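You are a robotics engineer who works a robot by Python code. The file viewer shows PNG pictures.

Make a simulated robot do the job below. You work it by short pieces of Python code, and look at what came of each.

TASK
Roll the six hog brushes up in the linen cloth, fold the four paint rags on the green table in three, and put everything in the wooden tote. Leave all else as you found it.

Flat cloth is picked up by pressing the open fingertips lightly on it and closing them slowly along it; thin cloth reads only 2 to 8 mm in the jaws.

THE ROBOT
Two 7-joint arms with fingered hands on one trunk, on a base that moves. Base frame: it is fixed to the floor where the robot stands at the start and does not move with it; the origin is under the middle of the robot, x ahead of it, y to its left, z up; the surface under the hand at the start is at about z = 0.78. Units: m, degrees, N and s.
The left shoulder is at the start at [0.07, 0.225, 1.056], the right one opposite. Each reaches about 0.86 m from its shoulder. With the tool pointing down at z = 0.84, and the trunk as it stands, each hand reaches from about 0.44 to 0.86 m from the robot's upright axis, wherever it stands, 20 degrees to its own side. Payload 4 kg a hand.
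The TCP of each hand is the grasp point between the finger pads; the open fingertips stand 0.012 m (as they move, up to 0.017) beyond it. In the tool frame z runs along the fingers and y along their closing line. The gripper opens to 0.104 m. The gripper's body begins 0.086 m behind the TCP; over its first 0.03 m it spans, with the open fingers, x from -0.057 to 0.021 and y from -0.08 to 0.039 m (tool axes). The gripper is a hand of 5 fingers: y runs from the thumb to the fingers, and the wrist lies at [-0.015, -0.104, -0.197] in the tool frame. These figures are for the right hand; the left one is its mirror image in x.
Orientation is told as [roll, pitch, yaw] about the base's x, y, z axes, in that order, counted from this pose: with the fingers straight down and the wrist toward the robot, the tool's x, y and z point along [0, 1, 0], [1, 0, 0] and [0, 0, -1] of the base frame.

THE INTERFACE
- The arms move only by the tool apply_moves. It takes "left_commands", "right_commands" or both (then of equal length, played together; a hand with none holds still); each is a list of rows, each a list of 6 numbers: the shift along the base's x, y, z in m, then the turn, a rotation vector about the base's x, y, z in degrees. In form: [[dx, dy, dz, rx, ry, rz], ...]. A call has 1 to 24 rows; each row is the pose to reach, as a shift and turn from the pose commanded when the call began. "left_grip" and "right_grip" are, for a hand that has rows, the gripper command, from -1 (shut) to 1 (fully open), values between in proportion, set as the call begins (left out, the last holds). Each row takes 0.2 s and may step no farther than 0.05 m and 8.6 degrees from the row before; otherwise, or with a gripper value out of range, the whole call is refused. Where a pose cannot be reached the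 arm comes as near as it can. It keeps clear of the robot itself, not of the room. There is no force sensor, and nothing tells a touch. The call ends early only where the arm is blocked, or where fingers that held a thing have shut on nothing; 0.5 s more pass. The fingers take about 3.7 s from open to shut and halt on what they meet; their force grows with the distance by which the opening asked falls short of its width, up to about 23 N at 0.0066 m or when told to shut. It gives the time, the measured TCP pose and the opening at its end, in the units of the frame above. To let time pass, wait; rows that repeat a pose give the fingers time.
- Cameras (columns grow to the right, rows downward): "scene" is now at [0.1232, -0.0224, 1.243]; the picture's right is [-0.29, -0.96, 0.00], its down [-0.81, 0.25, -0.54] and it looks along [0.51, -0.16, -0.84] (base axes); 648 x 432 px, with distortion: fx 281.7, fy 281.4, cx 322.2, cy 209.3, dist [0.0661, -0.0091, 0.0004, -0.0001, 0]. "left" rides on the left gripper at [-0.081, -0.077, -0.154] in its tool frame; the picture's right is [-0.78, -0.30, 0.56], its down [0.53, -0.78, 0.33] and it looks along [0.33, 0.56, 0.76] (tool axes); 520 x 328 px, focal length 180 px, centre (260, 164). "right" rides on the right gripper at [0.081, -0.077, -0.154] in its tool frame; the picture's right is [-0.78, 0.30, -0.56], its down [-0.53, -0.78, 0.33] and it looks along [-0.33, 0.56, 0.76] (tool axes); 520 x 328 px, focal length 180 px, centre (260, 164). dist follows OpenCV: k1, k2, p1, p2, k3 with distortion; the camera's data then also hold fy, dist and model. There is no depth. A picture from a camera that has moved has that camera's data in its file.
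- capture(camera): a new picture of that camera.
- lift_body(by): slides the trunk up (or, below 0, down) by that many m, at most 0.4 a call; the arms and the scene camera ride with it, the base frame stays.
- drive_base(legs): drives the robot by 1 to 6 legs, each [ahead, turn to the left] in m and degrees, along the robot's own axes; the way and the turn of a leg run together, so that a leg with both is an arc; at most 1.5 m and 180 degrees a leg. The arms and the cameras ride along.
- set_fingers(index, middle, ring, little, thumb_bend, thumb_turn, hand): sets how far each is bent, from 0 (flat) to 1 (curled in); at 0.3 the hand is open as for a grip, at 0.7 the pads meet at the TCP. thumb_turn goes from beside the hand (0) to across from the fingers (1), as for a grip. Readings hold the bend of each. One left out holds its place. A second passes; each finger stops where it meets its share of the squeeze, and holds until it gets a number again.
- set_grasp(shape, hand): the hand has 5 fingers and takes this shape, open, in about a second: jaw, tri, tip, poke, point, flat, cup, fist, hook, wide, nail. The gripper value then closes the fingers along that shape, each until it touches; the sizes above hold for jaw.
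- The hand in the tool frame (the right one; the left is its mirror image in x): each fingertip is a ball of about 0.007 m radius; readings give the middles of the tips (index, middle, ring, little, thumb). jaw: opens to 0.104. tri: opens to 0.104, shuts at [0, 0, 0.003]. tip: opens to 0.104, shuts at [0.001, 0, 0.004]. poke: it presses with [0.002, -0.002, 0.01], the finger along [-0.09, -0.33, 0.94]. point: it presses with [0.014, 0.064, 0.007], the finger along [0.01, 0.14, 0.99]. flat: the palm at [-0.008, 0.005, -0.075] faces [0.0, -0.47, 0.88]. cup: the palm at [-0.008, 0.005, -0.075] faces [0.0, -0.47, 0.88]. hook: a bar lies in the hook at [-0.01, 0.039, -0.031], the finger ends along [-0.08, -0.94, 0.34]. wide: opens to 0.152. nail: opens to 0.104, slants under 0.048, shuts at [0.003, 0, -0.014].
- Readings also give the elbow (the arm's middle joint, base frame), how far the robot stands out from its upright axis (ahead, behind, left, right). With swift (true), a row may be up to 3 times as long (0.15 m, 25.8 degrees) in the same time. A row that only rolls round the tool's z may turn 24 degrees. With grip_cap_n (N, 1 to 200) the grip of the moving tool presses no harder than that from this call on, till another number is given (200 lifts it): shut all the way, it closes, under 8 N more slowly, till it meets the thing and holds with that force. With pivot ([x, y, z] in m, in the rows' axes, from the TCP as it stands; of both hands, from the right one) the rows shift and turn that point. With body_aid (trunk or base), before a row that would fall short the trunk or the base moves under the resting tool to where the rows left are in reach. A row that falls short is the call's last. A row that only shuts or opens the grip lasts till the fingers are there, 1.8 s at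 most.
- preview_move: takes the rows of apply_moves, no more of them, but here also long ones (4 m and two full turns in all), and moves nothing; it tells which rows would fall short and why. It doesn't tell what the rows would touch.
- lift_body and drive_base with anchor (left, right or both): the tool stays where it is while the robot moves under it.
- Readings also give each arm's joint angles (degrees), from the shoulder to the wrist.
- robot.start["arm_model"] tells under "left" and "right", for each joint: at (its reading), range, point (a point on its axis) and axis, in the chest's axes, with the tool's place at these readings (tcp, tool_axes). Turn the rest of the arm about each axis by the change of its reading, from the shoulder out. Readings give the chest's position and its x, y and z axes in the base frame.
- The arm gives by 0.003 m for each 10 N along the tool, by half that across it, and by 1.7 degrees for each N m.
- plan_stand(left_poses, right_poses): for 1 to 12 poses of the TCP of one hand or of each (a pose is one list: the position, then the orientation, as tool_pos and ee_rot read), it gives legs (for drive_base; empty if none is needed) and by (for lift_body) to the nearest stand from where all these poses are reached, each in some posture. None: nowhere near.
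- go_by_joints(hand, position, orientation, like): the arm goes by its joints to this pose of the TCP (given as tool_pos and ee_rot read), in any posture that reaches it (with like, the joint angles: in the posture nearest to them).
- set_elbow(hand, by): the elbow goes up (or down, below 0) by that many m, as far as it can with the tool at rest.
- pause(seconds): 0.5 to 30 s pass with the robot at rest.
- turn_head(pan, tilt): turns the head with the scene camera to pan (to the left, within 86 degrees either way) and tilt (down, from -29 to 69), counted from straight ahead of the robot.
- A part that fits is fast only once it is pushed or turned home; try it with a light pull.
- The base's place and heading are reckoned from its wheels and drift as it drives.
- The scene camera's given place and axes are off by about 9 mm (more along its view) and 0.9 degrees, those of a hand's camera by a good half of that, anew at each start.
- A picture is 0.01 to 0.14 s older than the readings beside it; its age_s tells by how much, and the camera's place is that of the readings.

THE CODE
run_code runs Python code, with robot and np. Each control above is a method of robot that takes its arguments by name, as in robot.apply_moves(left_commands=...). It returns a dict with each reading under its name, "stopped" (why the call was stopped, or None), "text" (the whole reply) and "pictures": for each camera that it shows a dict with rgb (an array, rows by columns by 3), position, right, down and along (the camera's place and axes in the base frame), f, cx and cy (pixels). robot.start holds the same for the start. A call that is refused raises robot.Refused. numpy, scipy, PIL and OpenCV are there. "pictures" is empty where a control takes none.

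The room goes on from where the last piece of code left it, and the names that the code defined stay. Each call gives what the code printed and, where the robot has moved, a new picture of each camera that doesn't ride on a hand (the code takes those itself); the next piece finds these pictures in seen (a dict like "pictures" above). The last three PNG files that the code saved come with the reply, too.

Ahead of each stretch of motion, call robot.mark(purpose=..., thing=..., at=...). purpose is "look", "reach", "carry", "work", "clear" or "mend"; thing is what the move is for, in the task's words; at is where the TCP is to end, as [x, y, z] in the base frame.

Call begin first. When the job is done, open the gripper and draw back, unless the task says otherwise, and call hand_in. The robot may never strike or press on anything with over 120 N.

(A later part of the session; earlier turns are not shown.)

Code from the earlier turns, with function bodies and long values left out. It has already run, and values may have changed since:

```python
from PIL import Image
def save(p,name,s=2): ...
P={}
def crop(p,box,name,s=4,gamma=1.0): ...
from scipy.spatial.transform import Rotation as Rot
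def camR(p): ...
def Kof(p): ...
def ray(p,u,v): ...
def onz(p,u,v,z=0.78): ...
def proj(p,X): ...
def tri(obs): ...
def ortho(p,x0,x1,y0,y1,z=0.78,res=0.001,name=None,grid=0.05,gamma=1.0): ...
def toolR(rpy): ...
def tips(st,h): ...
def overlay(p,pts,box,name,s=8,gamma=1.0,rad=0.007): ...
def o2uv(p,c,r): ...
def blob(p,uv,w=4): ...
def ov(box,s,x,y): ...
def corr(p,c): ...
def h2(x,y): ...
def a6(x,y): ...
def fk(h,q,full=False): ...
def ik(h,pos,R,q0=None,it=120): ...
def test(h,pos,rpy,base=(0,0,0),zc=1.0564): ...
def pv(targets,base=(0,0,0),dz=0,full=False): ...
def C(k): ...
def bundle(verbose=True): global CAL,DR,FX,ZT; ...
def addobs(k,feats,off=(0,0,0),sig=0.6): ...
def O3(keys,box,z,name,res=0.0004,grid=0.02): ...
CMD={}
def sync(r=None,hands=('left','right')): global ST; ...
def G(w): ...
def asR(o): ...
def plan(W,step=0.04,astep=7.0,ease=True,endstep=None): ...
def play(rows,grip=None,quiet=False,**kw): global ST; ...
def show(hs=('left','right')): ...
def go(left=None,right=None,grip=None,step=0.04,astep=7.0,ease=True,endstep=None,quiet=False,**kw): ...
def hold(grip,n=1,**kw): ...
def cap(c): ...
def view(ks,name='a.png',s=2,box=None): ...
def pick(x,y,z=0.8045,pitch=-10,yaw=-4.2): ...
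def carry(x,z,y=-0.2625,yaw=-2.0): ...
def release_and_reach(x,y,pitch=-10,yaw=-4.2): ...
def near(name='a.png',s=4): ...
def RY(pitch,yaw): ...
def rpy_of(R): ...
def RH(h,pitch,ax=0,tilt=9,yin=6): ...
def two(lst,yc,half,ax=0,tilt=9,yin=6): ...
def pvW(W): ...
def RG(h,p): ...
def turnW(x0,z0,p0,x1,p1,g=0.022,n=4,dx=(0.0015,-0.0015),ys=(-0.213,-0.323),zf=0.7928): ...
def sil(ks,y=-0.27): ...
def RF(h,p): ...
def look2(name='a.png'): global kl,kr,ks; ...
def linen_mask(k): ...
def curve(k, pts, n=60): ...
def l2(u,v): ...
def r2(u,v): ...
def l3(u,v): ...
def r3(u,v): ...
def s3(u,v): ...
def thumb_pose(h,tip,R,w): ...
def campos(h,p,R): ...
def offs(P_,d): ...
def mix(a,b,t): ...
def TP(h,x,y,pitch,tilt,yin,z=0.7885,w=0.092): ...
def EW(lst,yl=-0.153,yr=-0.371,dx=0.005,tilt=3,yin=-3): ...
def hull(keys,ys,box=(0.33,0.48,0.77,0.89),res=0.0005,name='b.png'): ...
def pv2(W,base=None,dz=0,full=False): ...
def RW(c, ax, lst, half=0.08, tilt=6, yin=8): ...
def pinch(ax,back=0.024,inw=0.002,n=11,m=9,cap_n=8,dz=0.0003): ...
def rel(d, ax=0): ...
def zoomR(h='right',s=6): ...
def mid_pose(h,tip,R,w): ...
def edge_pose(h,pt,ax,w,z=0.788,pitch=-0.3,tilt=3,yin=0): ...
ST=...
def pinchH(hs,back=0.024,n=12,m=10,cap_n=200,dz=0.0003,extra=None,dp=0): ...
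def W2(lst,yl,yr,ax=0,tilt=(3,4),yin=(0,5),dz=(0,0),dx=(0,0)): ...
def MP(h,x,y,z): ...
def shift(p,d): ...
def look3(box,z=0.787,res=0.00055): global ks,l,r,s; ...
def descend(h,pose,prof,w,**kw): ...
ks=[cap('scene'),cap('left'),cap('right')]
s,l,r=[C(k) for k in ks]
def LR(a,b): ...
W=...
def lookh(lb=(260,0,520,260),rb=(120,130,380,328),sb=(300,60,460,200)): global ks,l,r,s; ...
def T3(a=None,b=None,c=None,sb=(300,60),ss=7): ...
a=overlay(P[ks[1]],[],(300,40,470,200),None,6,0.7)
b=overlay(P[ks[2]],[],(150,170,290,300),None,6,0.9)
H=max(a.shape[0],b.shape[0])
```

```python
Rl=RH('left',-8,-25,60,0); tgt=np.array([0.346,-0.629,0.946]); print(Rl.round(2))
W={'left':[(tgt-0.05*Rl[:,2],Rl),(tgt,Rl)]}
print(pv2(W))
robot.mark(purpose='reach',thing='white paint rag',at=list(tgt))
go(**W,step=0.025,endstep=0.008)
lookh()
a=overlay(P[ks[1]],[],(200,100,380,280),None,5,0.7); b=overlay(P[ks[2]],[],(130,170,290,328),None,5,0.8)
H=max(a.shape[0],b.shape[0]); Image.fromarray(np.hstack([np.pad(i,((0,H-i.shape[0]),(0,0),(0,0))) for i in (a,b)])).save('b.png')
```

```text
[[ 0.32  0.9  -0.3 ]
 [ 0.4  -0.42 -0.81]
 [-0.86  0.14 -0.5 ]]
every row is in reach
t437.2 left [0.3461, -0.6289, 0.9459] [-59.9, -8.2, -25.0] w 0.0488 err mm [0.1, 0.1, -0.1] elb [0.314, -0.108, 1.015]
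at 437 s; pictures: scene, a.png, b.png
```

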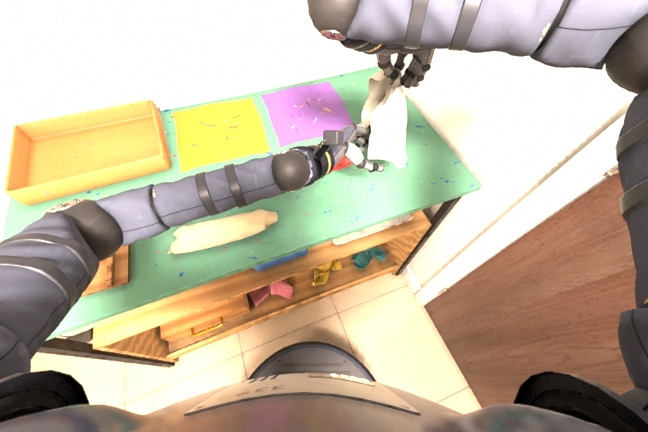

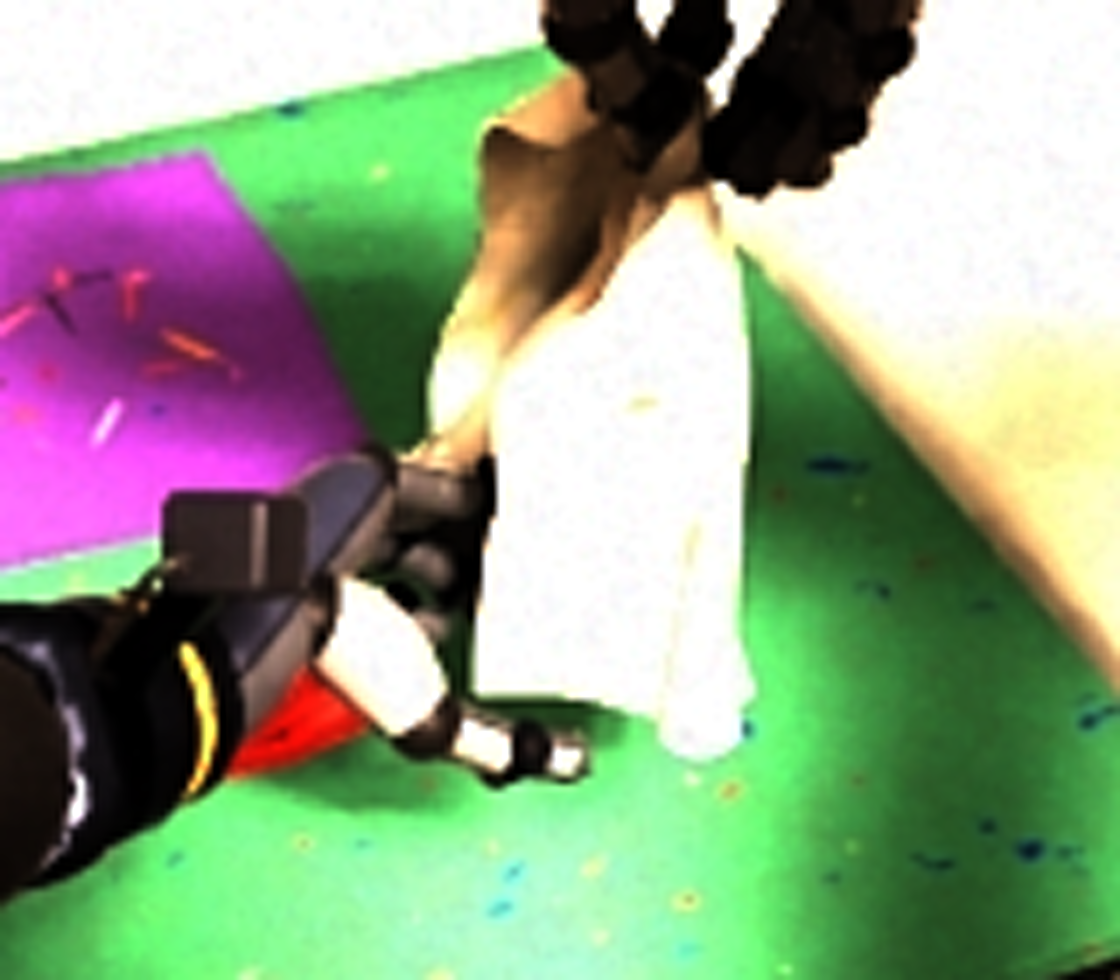

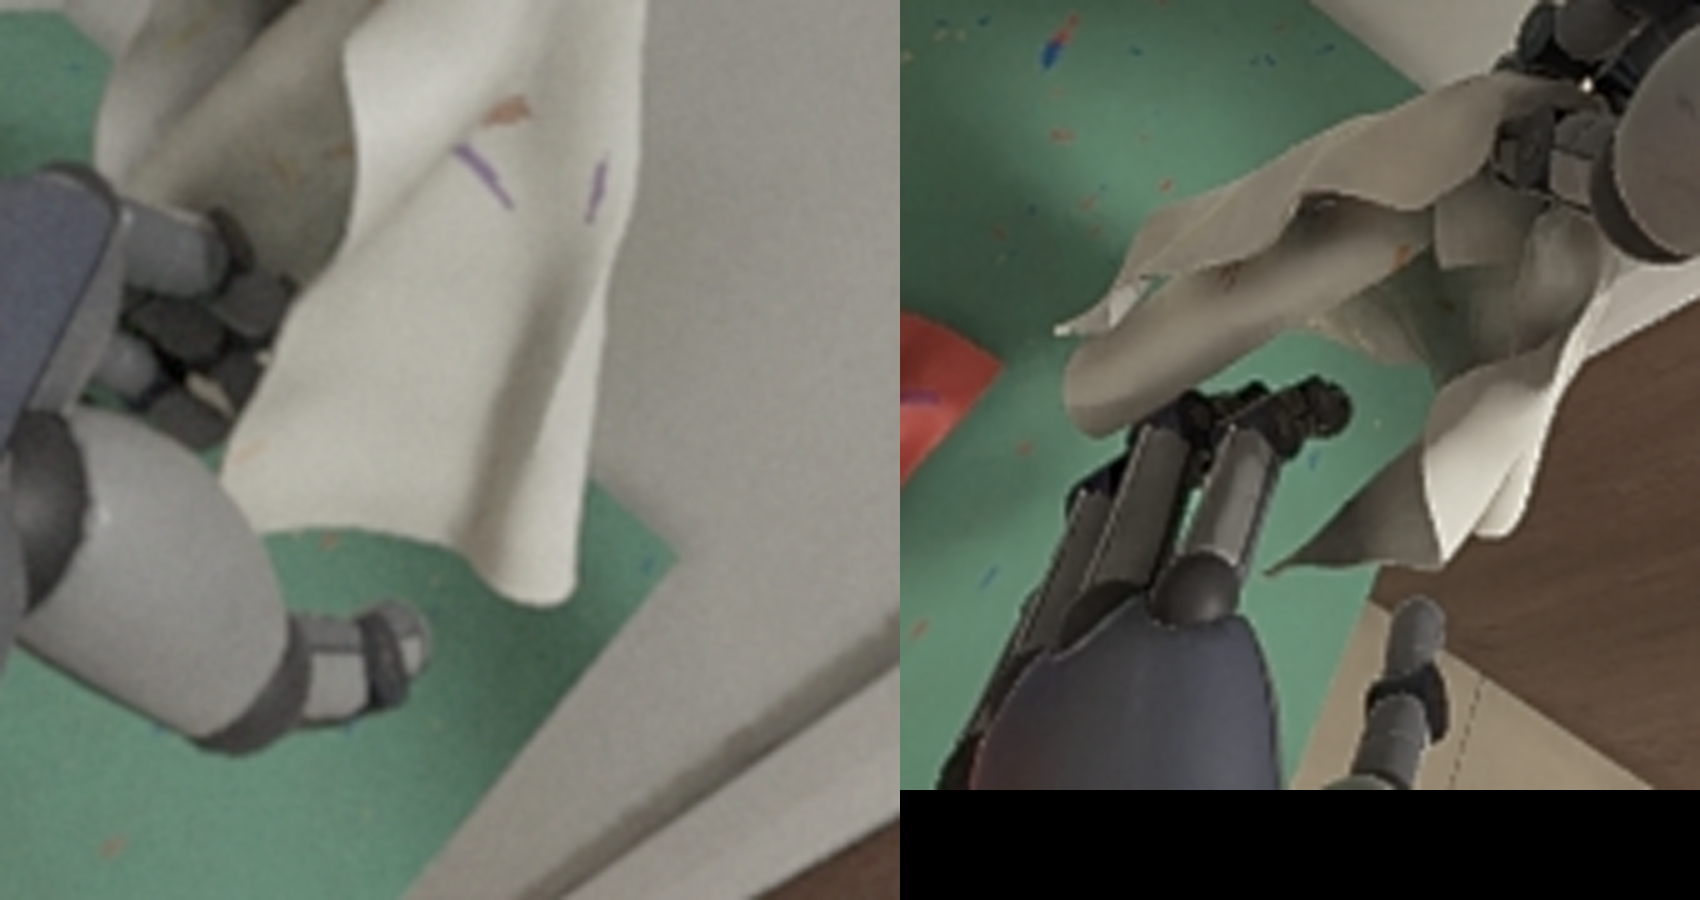

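```python
hold({'left':-1},1,grip_cap_n=200)
print(ST['left_bend'],np.array(ST['left_fingertips']))
if max(ST['left_bend'][:2])<0.66: hold({'left':-1},2); print(ST['left_bend'])
lookh()
a=overlay(P[ks[1]],[],(200,100,380,280),None,5,0.7); b=overlay(P[ks[2]],[],(130,170,290,328),None,5,0.8)
H=max(a.shape[0],b.shape[0]); Image.fromarray(np.hstack([np.pad(i,((0,H-i.shape[0]),(0,0),(0,0))) for i in (a,b)])).save('b.png')
```

```text
t439.5 left [0.3462, -0.6285, 0.9459] [-59.9, -8.2, -25.0] w 0.0 err mm [0.2, 0.5, -0.1] elb [0.314, -0.107, 1.015]
[0.69, 0.71, 0.72, 0.72, 0.7, 1.0] [[-0.007   0.0034  0.0045]
 [ 0.0107  0.002   0.0045]
 [ 0.027   0.0004  0.0012]
 [ 0.0433  0.0024 -0.0118]
 [-0.0003 -0.0085  0.0044]]
at 440 s; pictures: scene, a.png, b.png
```

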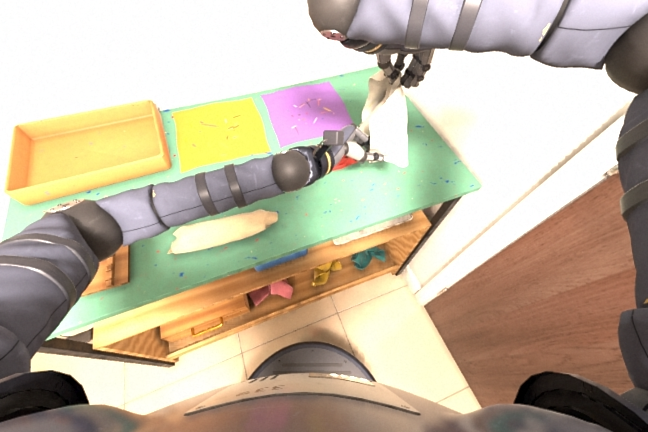

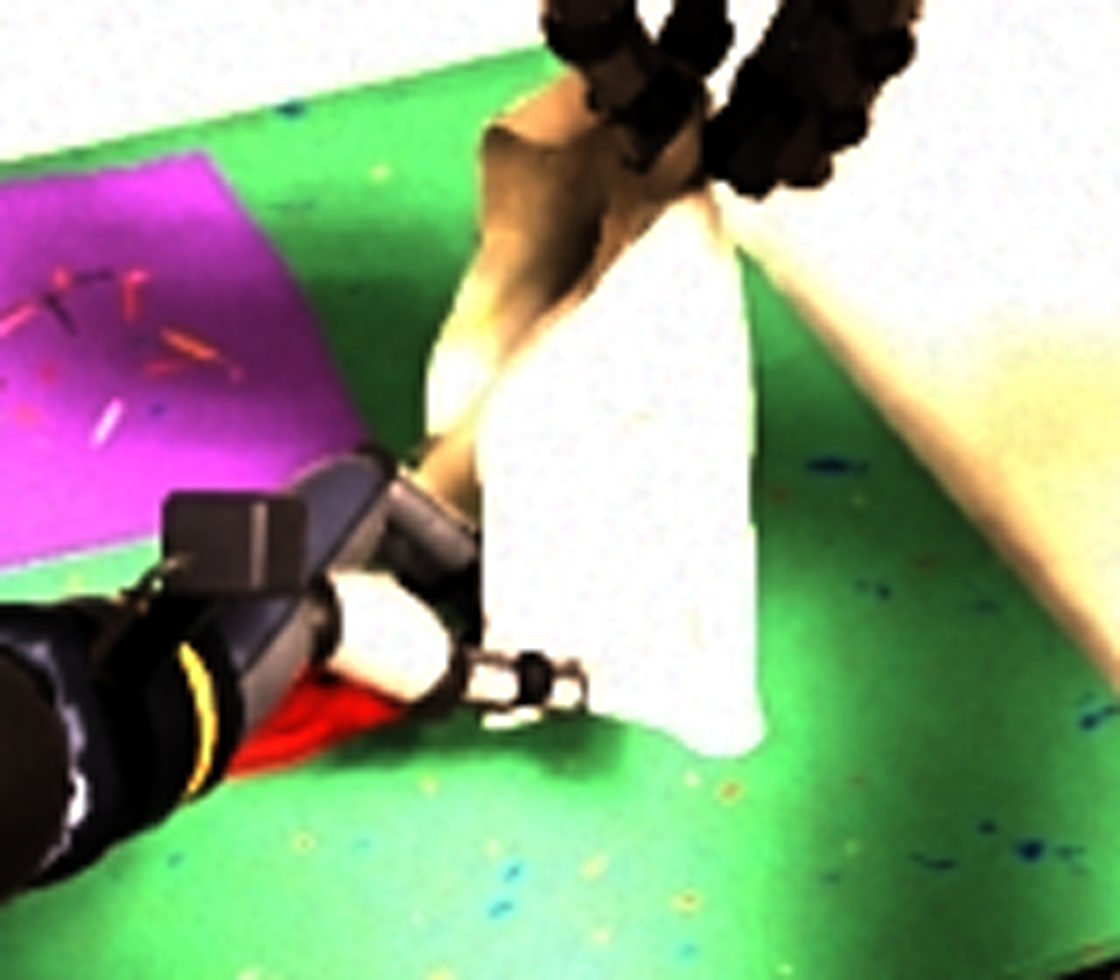

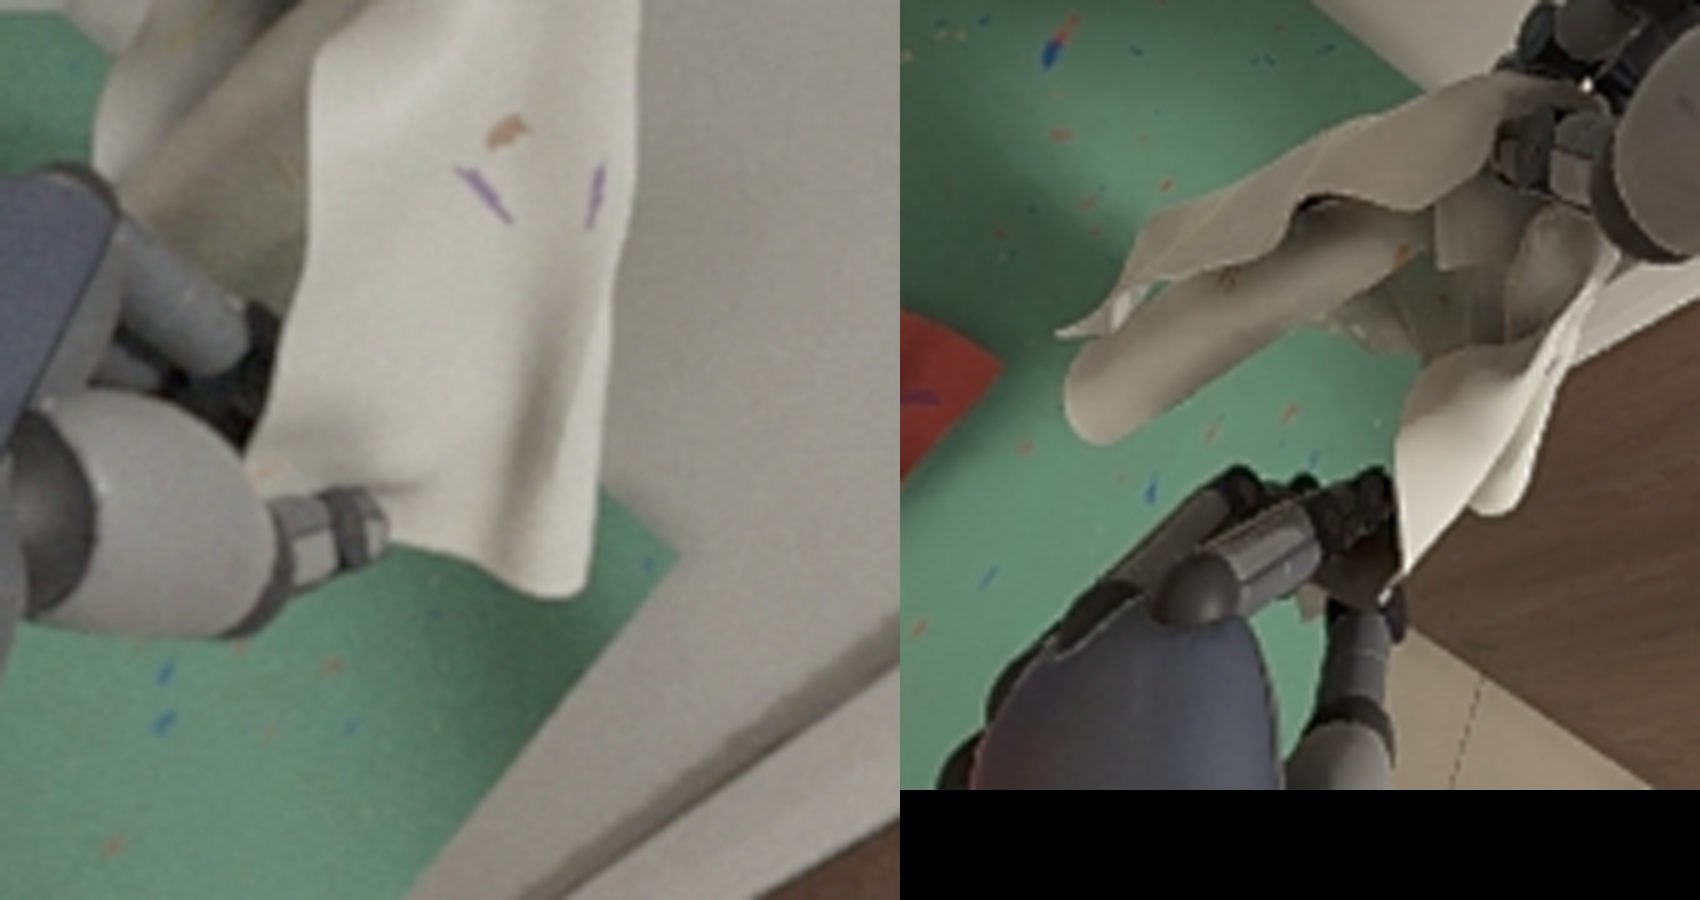

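```python
W={'right':[(np.array([0.39,-0.68,1.07]),RH('right',-20,-48,12,0)),(np.array([0.38,-0.685,1.04]),RH('right',-20,-18,28,0)),(np.array([0.375,-0.65,1.02]),RH('right',-18,0,42,0))],
   'left':[(np.array([0.35,-0.585,0.985]),RH('left',-12,-20,50,0)),(np.array([0.36,-0.55,1.06]),RH('left',-20,-14,32,0)),(np.array([0.37,-0.54,1.125]),RH('left',-25,-8,10,0))]}
def camgap(W,**k):
    rows=plan(W,**k); g=[]
    for i in range(len(rows['left'])):
        Q={h:(CMD[h][0]+rows[h][i][:3],Rot.from_rotvec(rows[h][i][3:],degrees=True).as_matrix()@CMD[h][1]) for h in rows}
        g.append((np.linalg.norm(campos('left',*Q['left'])-campos('right',*Q['right'])),np.linalg.norm(Q['left'][0]-Q['right'][0])))
    return np.array(g).round(3).T
print(camgap(W)); o=pv2(W); print(o)
if o.startswith('every'):
    robot.mark(purpose='work',thing='white paint rag',at=[0.37,-0.54,1.125])
    go(**W,step=0.025,astep=6)
    lookh(sb=(250,40,460,200))
```

```text
[[0.194 0.179 0.163 0.148 0.133 0.121 0.112 0.11  0.113 0.122 0.133 0.144
  0.15  0.152 0.151 0.15  0.15 ]
 [0.153 0.149 0.145 0.141 0.137 0.134 0.13  0.128 0.128 0.13  0.134 0.139
  0.143 0.145 0.147 0.15  0.152]]
every row is in reach
t445.1 left [0.37, -0.5412, 1.1254] [-9.6, -25.0, -8.1] w 0.0 err mm [0.0, -1.2, 0.4] elb [0.361, -0.208, 1.196]
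t445.1 right [0.3755, -0.649, 1.0237] [42.4, -18.1, -0.2] w 0.0 err mm [0.5, 1.0, 3.7] elb [-0.021, -0.824, 1.296]
at 445 s; pictures: scene, b.png, a.png
```

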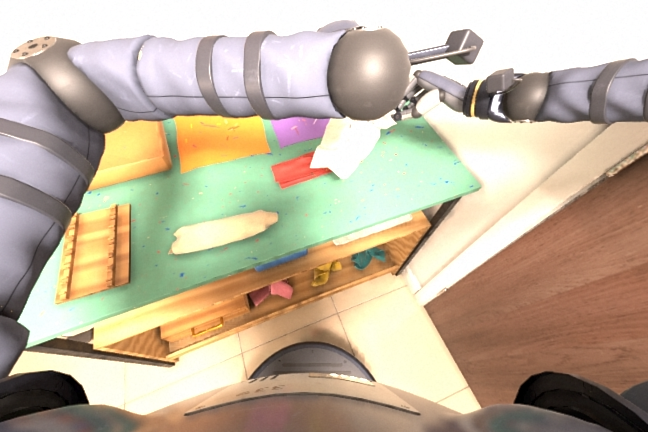

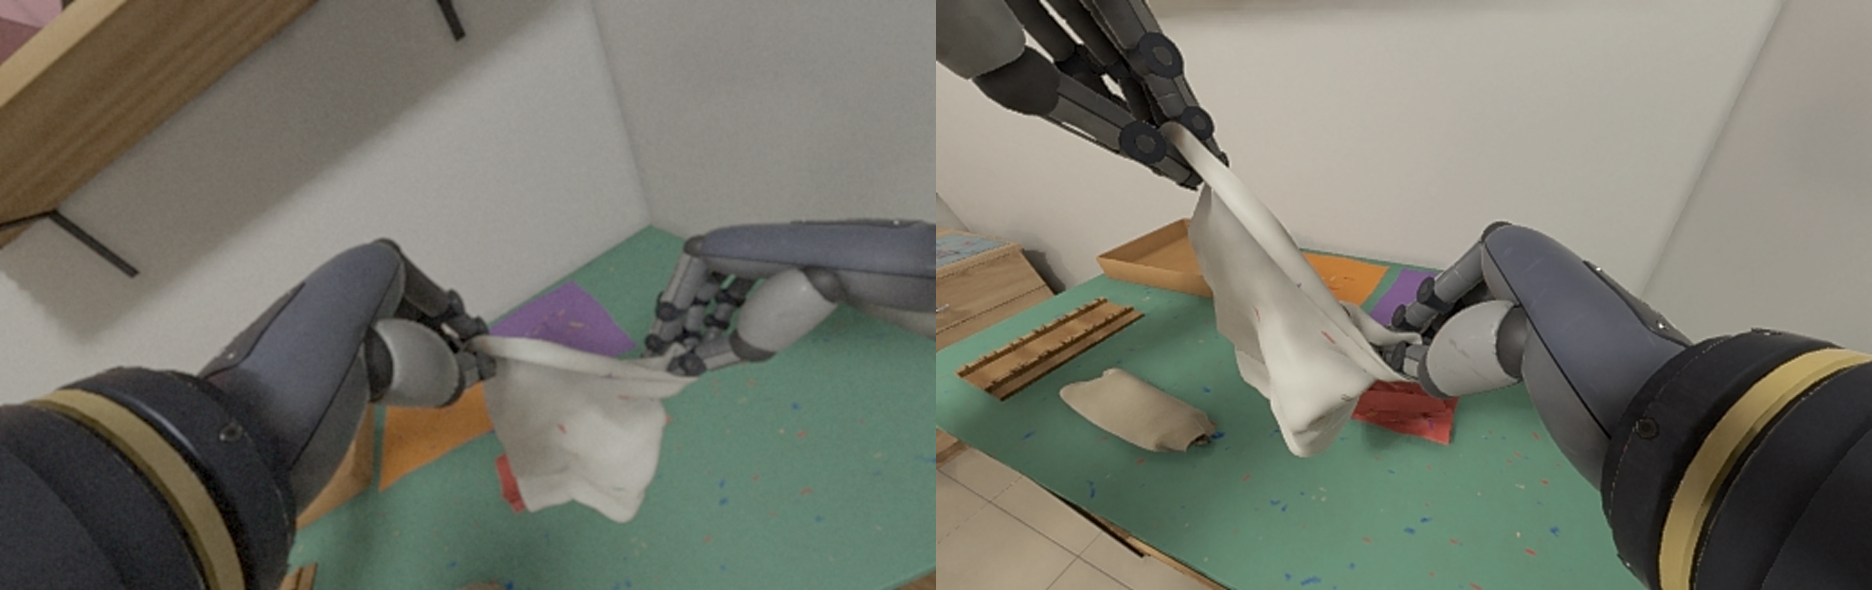

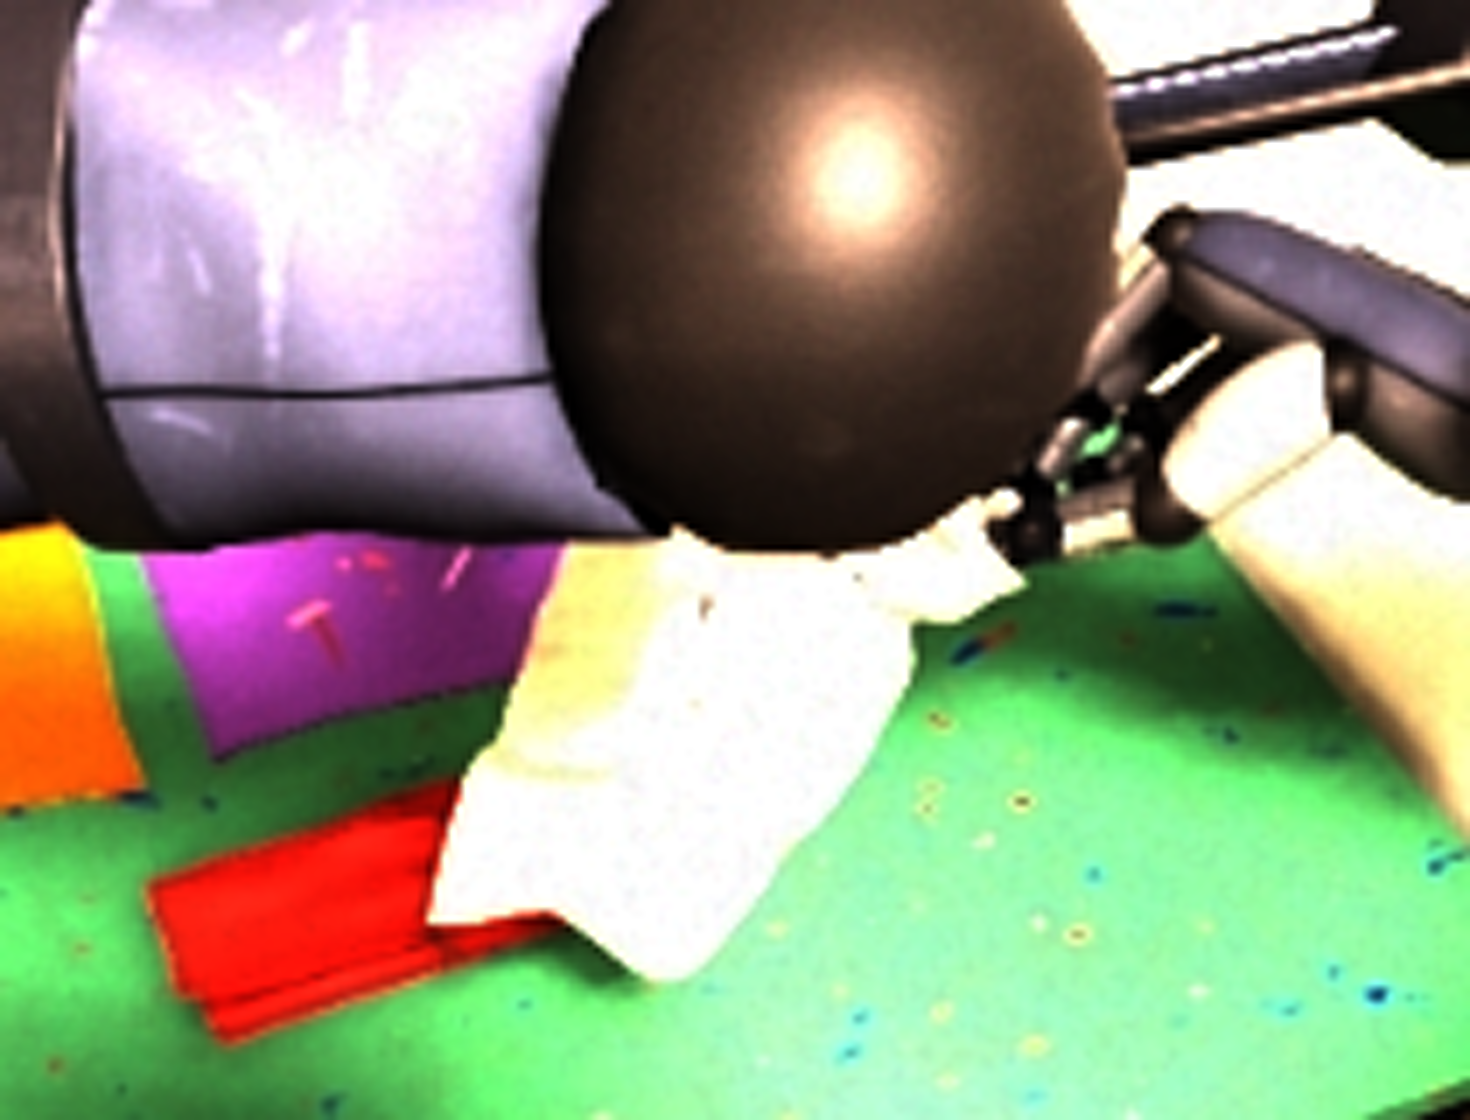

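```python
robot.mark(purpose='reach',thing='white paint rag',at=[0.375,-0.675,0.95])
p0,R0_=CMD['right']
play({'right':np.array([[0,0.002,0.003,0,0,0],[0,0.002,0.003,0,0,0],[0,0.001,0.003,0,0,0],[0,-0.003,0.003,0,0,0],[0,-0.01,0.002,0,0,0]])},{'right':G(0.05)},quiet=True) if False else None
hold({'right':G(0.03)},1,quiet=True)
W={'right':[(np.array([0.372,-0.678,1.02]),RH('right',-16,0,44,0)),(np.array([0.372,-0.68,0.95]),RH('right',-12,0,50,0))]}
print(pv2(W))
go(**W,grip={'right':G(0.05)},step=0.025)
lookh(sb=(250,40,460,200))
```

```text
every row is in reach
t448.4 right [0.3724, -0.6799, 0.95] [49.9, -12.1, -0.1] w 0.0494 err mm [0.4, 0.1, 0.0] elb [-0.01, -0.831, 1.218]
at 449 s; pictures: scene, b.png, a.png
```

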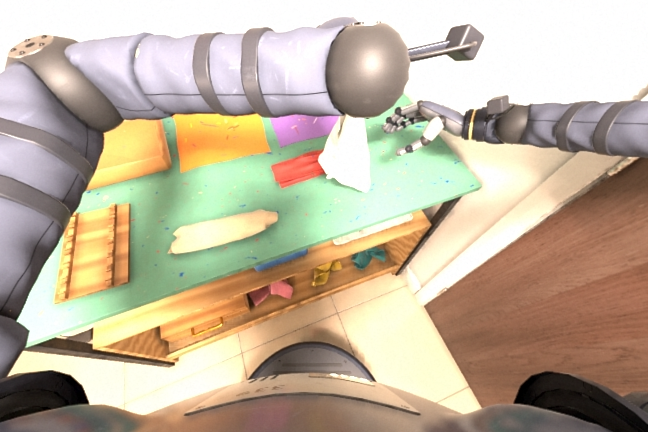

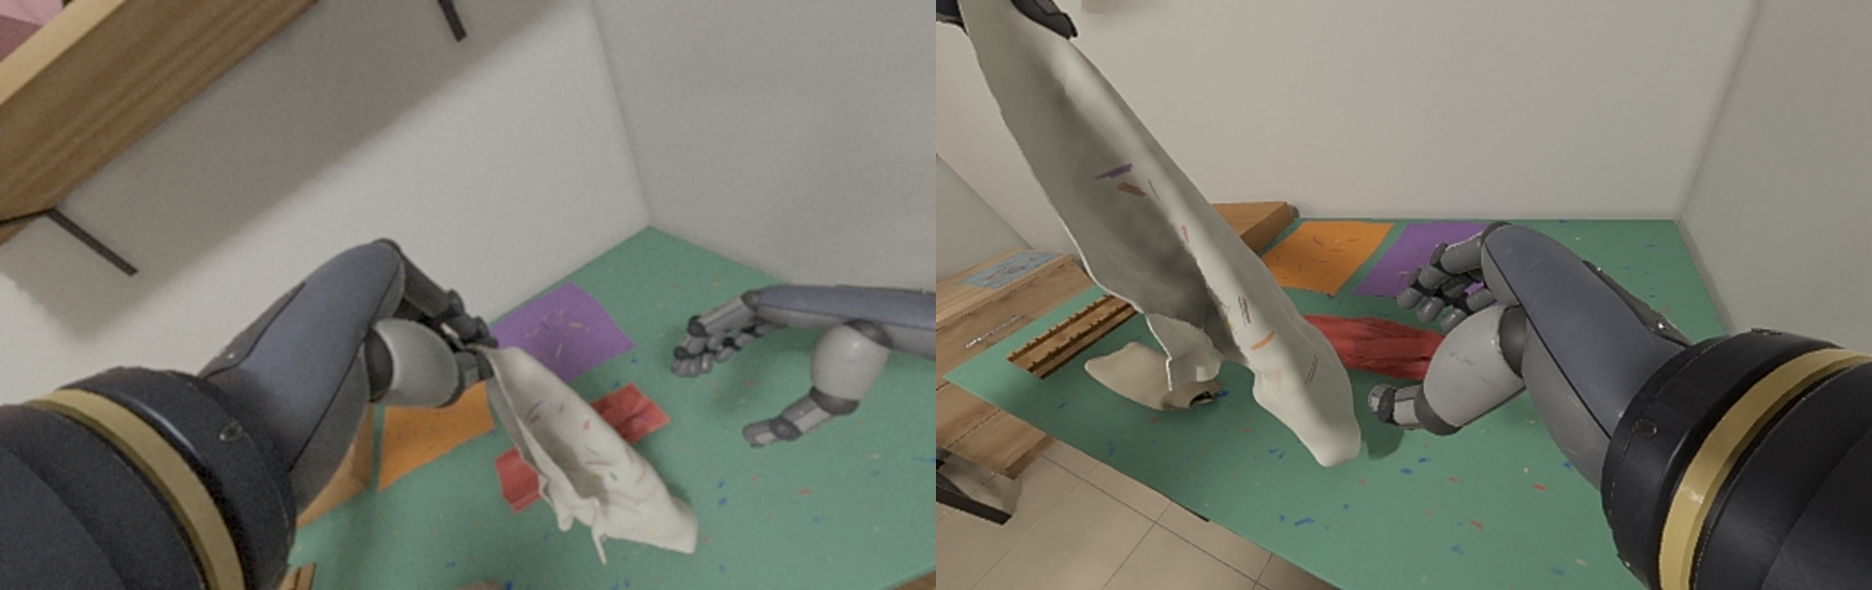

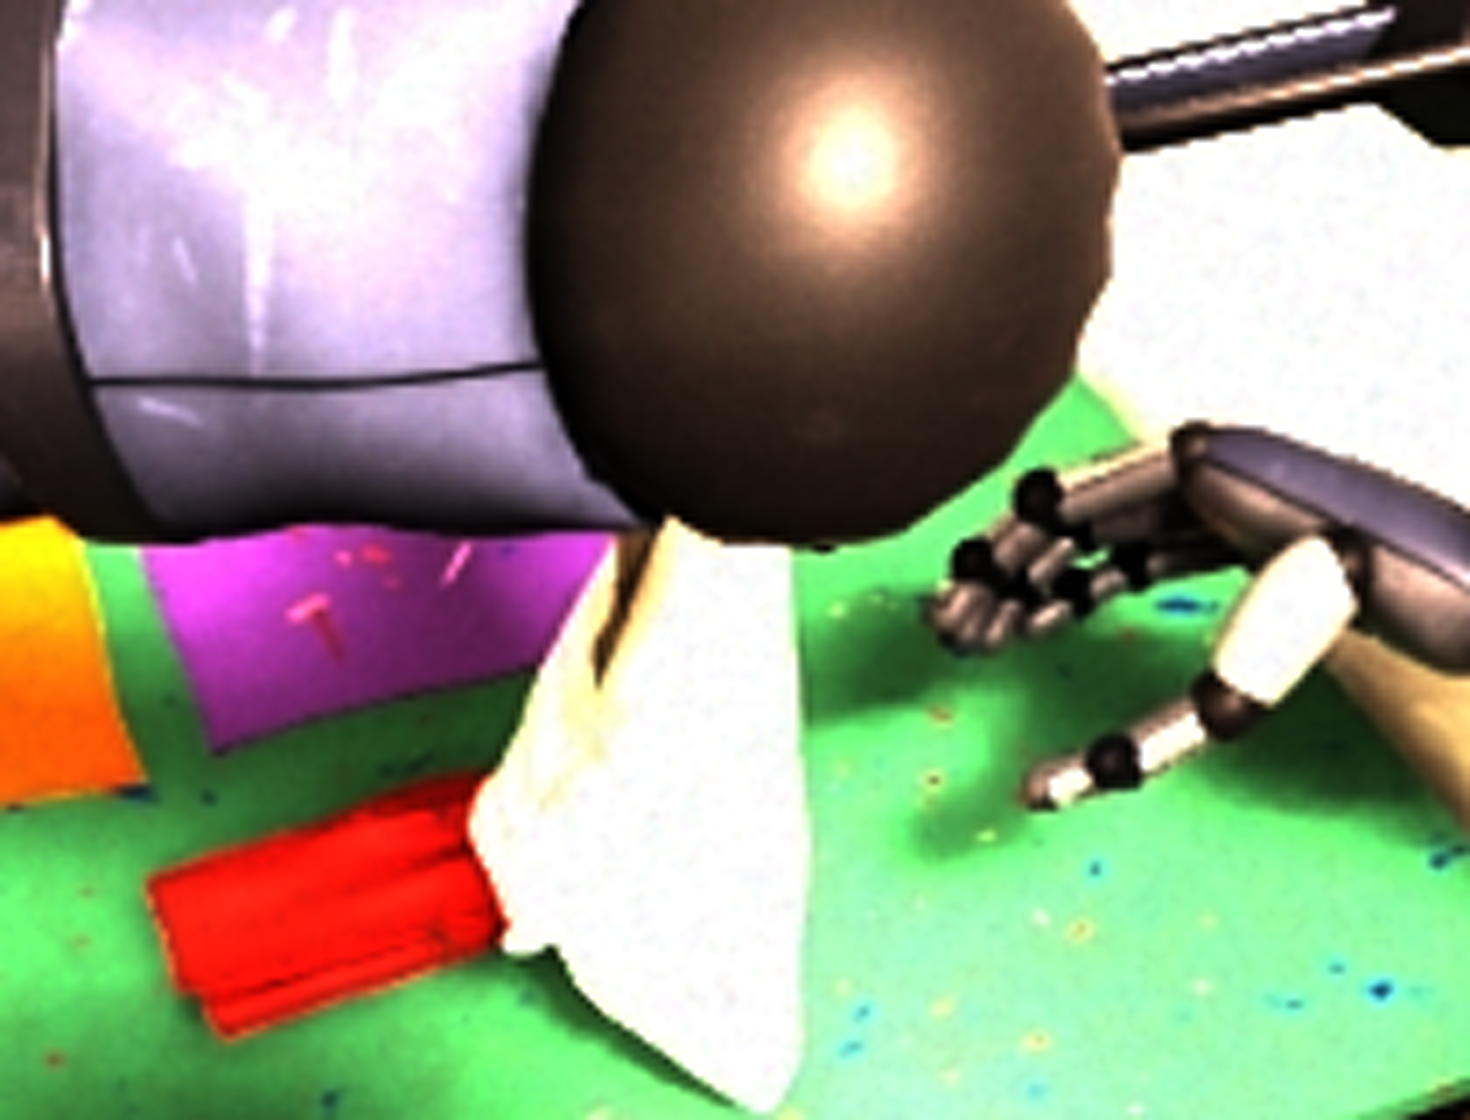

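```python
a=overlay(P[ks[1]],[],(260,180,400,328),None,6,0.7); b=overlay(P[ks[2]],[],(60,80,250,270),None,5,0.9)
H=max(a.shape[0],b.shape[0]); Image.fromarray(np.hstack([np.pad(i,((0,H-i.shape[0]),(0,0),(0,0))) for i in (a,b)])).save('a.png')
print('D',T3((603,562),(1170,390),None))
print('tube',T3((690,552),(1335,465),None))
print('k',T3((565,530),(1205,380),None))
```

```text
D (array([ 0.317, -0.528,  0.939]), [array([0.7, 1.4]), array([ 0.8, -1.2])])
tube (array([ 0.341, -0.593,  0.8  ]), [array([-1.7, -2.7]), array([-1.1,  2.5])])
k (array([ 0.351, -0.506,  0.909]), [array([2.8, 6.1]), array([ 3. , -5.5])])
at 449 s; pictures: a.png
```

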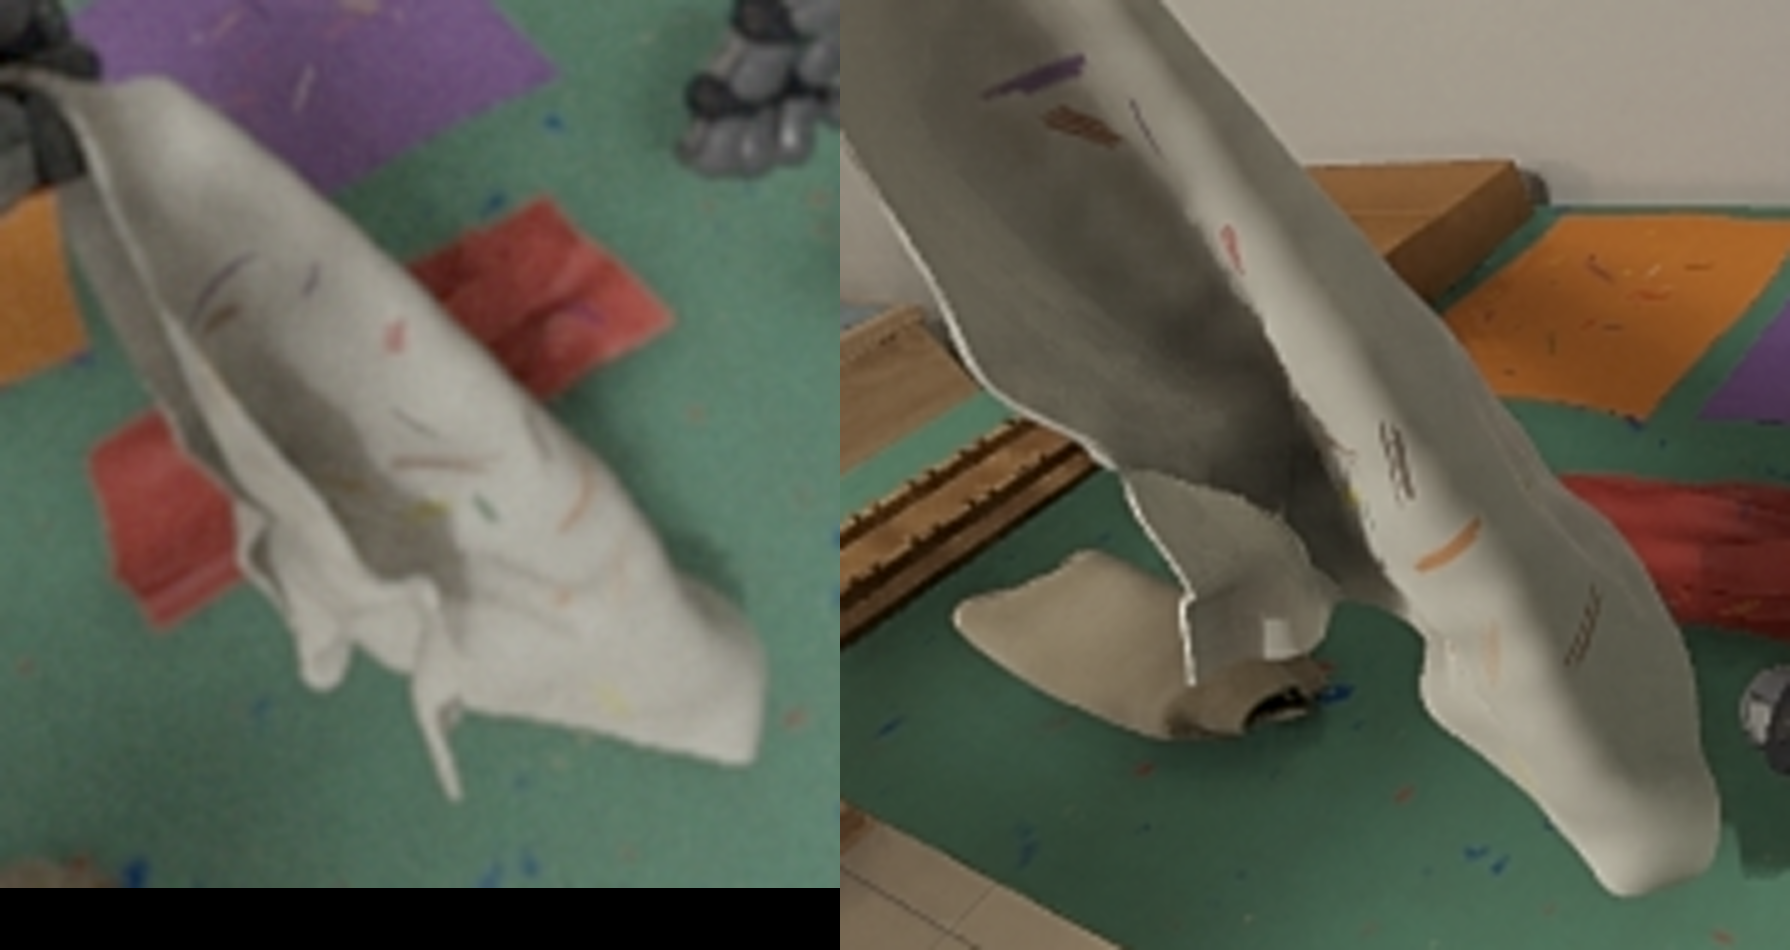

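```python
def LR(a,b): 
    X,e=tri([(l,260+a[0]/6-0.4,180+a[1]/6-0.4),(r,60+(b[0]-840)/5-0.4,80+b[1]/5-0.4)]); return X.round(3),e
for n,a,b in [('A',(457,800),(1193,685)),('kink',(425,700),(1186,600)),('k2',(430,582),(1125,480)),('k3',(375,580),(1080,435)),('sq',(462,705),(1275,630)),('e',(290,470),(985,385))]:
    print(n,*LR(a,b))
for th,tl,pt in [(-65,60,-10),(-55,55,-10),(-50,50,0),(-65,45,0)]:
    Rr=RH('right',pt,th,tl,0); tgt=np.array([0.336,-0.528,0.96])
    print(th,tl,pt,pv2({'right':[(np.array([0.31,-0.63,0.975]),RH('right',-10,th/2,tl,0)),(tgt-0.05*Rr[:,2],Rr),(tgt,Rr)]}))
```

```text
A [ 0.316 -0.529  0.939] [array([0.4, 0.8]), array([ 0.5, -0.7])]
kink [ 0.326 -0.535  0.961] [array([0.6, 1.3]), array([ 0.8, -1.1])]
k2 [ 0.328 -0.551  1.   ] [array([0.7, 1.6]), array([ 1.1, -1.5])]
k3 [ 0.33  -0.542  1.009] [array([0.4, 1. ]), array([ 0.7, -1. ])]
sq [ 0.332 -0.54   0.941] [array([-0.3, -0.7]), array([-0.4,  0.7])]
e [ 0.334 -0.539  1.029] [array([ 4.4, 10.2]), array([  6.7, -10.5])]
-65 60 -10 every row is in reach
-55 55 -10 every row is in reach
-50 50 0 every row is in reach
-65 45 0 every row is in reach
at 452 s; pictures: scene
```

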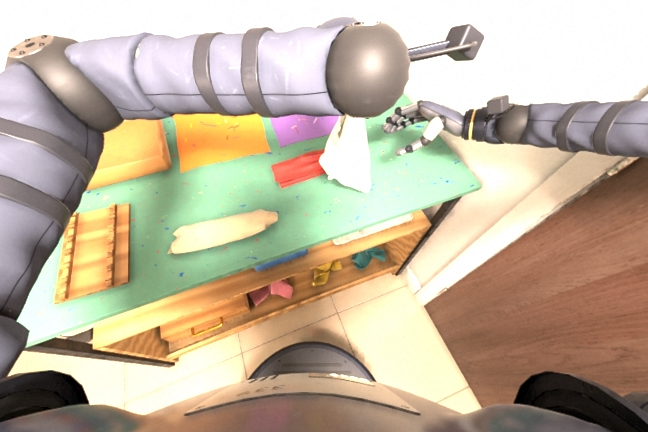

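```python
print(tri([(l,260+320/6,180+680/6),(s,250+520/7,40+948/7)]),tri([(l,260+243/6,180+545/6),(s,250+470/7,40+820/7)]))
Rr=RH('right',-6,-72,62,0); tgt=np.array([0.338,-0.543,0.953]); print(Rr.round(2))
W={'right':[(np.array([0.325,-0.645,0.965]),RH('right',-10,-25,54,0)),(np.array([0.287,-0.595,0.975]),RH('right',-8,-52,58,0)),(tgt-0.055*Rr[:,2],Rr)]}
o=pv2({'right':W['right']+[(tgt,Rr)]}); print(o)
robot.mark(purpose='reach',thing='white paint rag',at=list(tgt))
go(**W,grip={'right':G(0.034)},step=0.03)
lookh(sb=(250,40,460,240))
```

```text
(array([ 0.35963617, -0.50652683,  0.91369786]), [array([-0.1, -0.1]), array([0.1, 0.1])]) (array([ 0.39068774, -0.50432907,  0.93763963]), [array([-1.9, -1.6]), array([1.2, 1.3])])
[[ 0.42  0.31  0.85]
 [ 0.23 -0.95  0.23]
 [ 0.88  0.1  -0.47]]
every row is in reach
t455.0 right [0.2909, -0.555, 0.9793] [62.1, -6.1, -72.0] w 0.0346 err mm [-0.1, 0.4, 0.6] elb [-0.119, -0.715, 0.94]
at 455 s; pictures: scene, b.png, a.png
```

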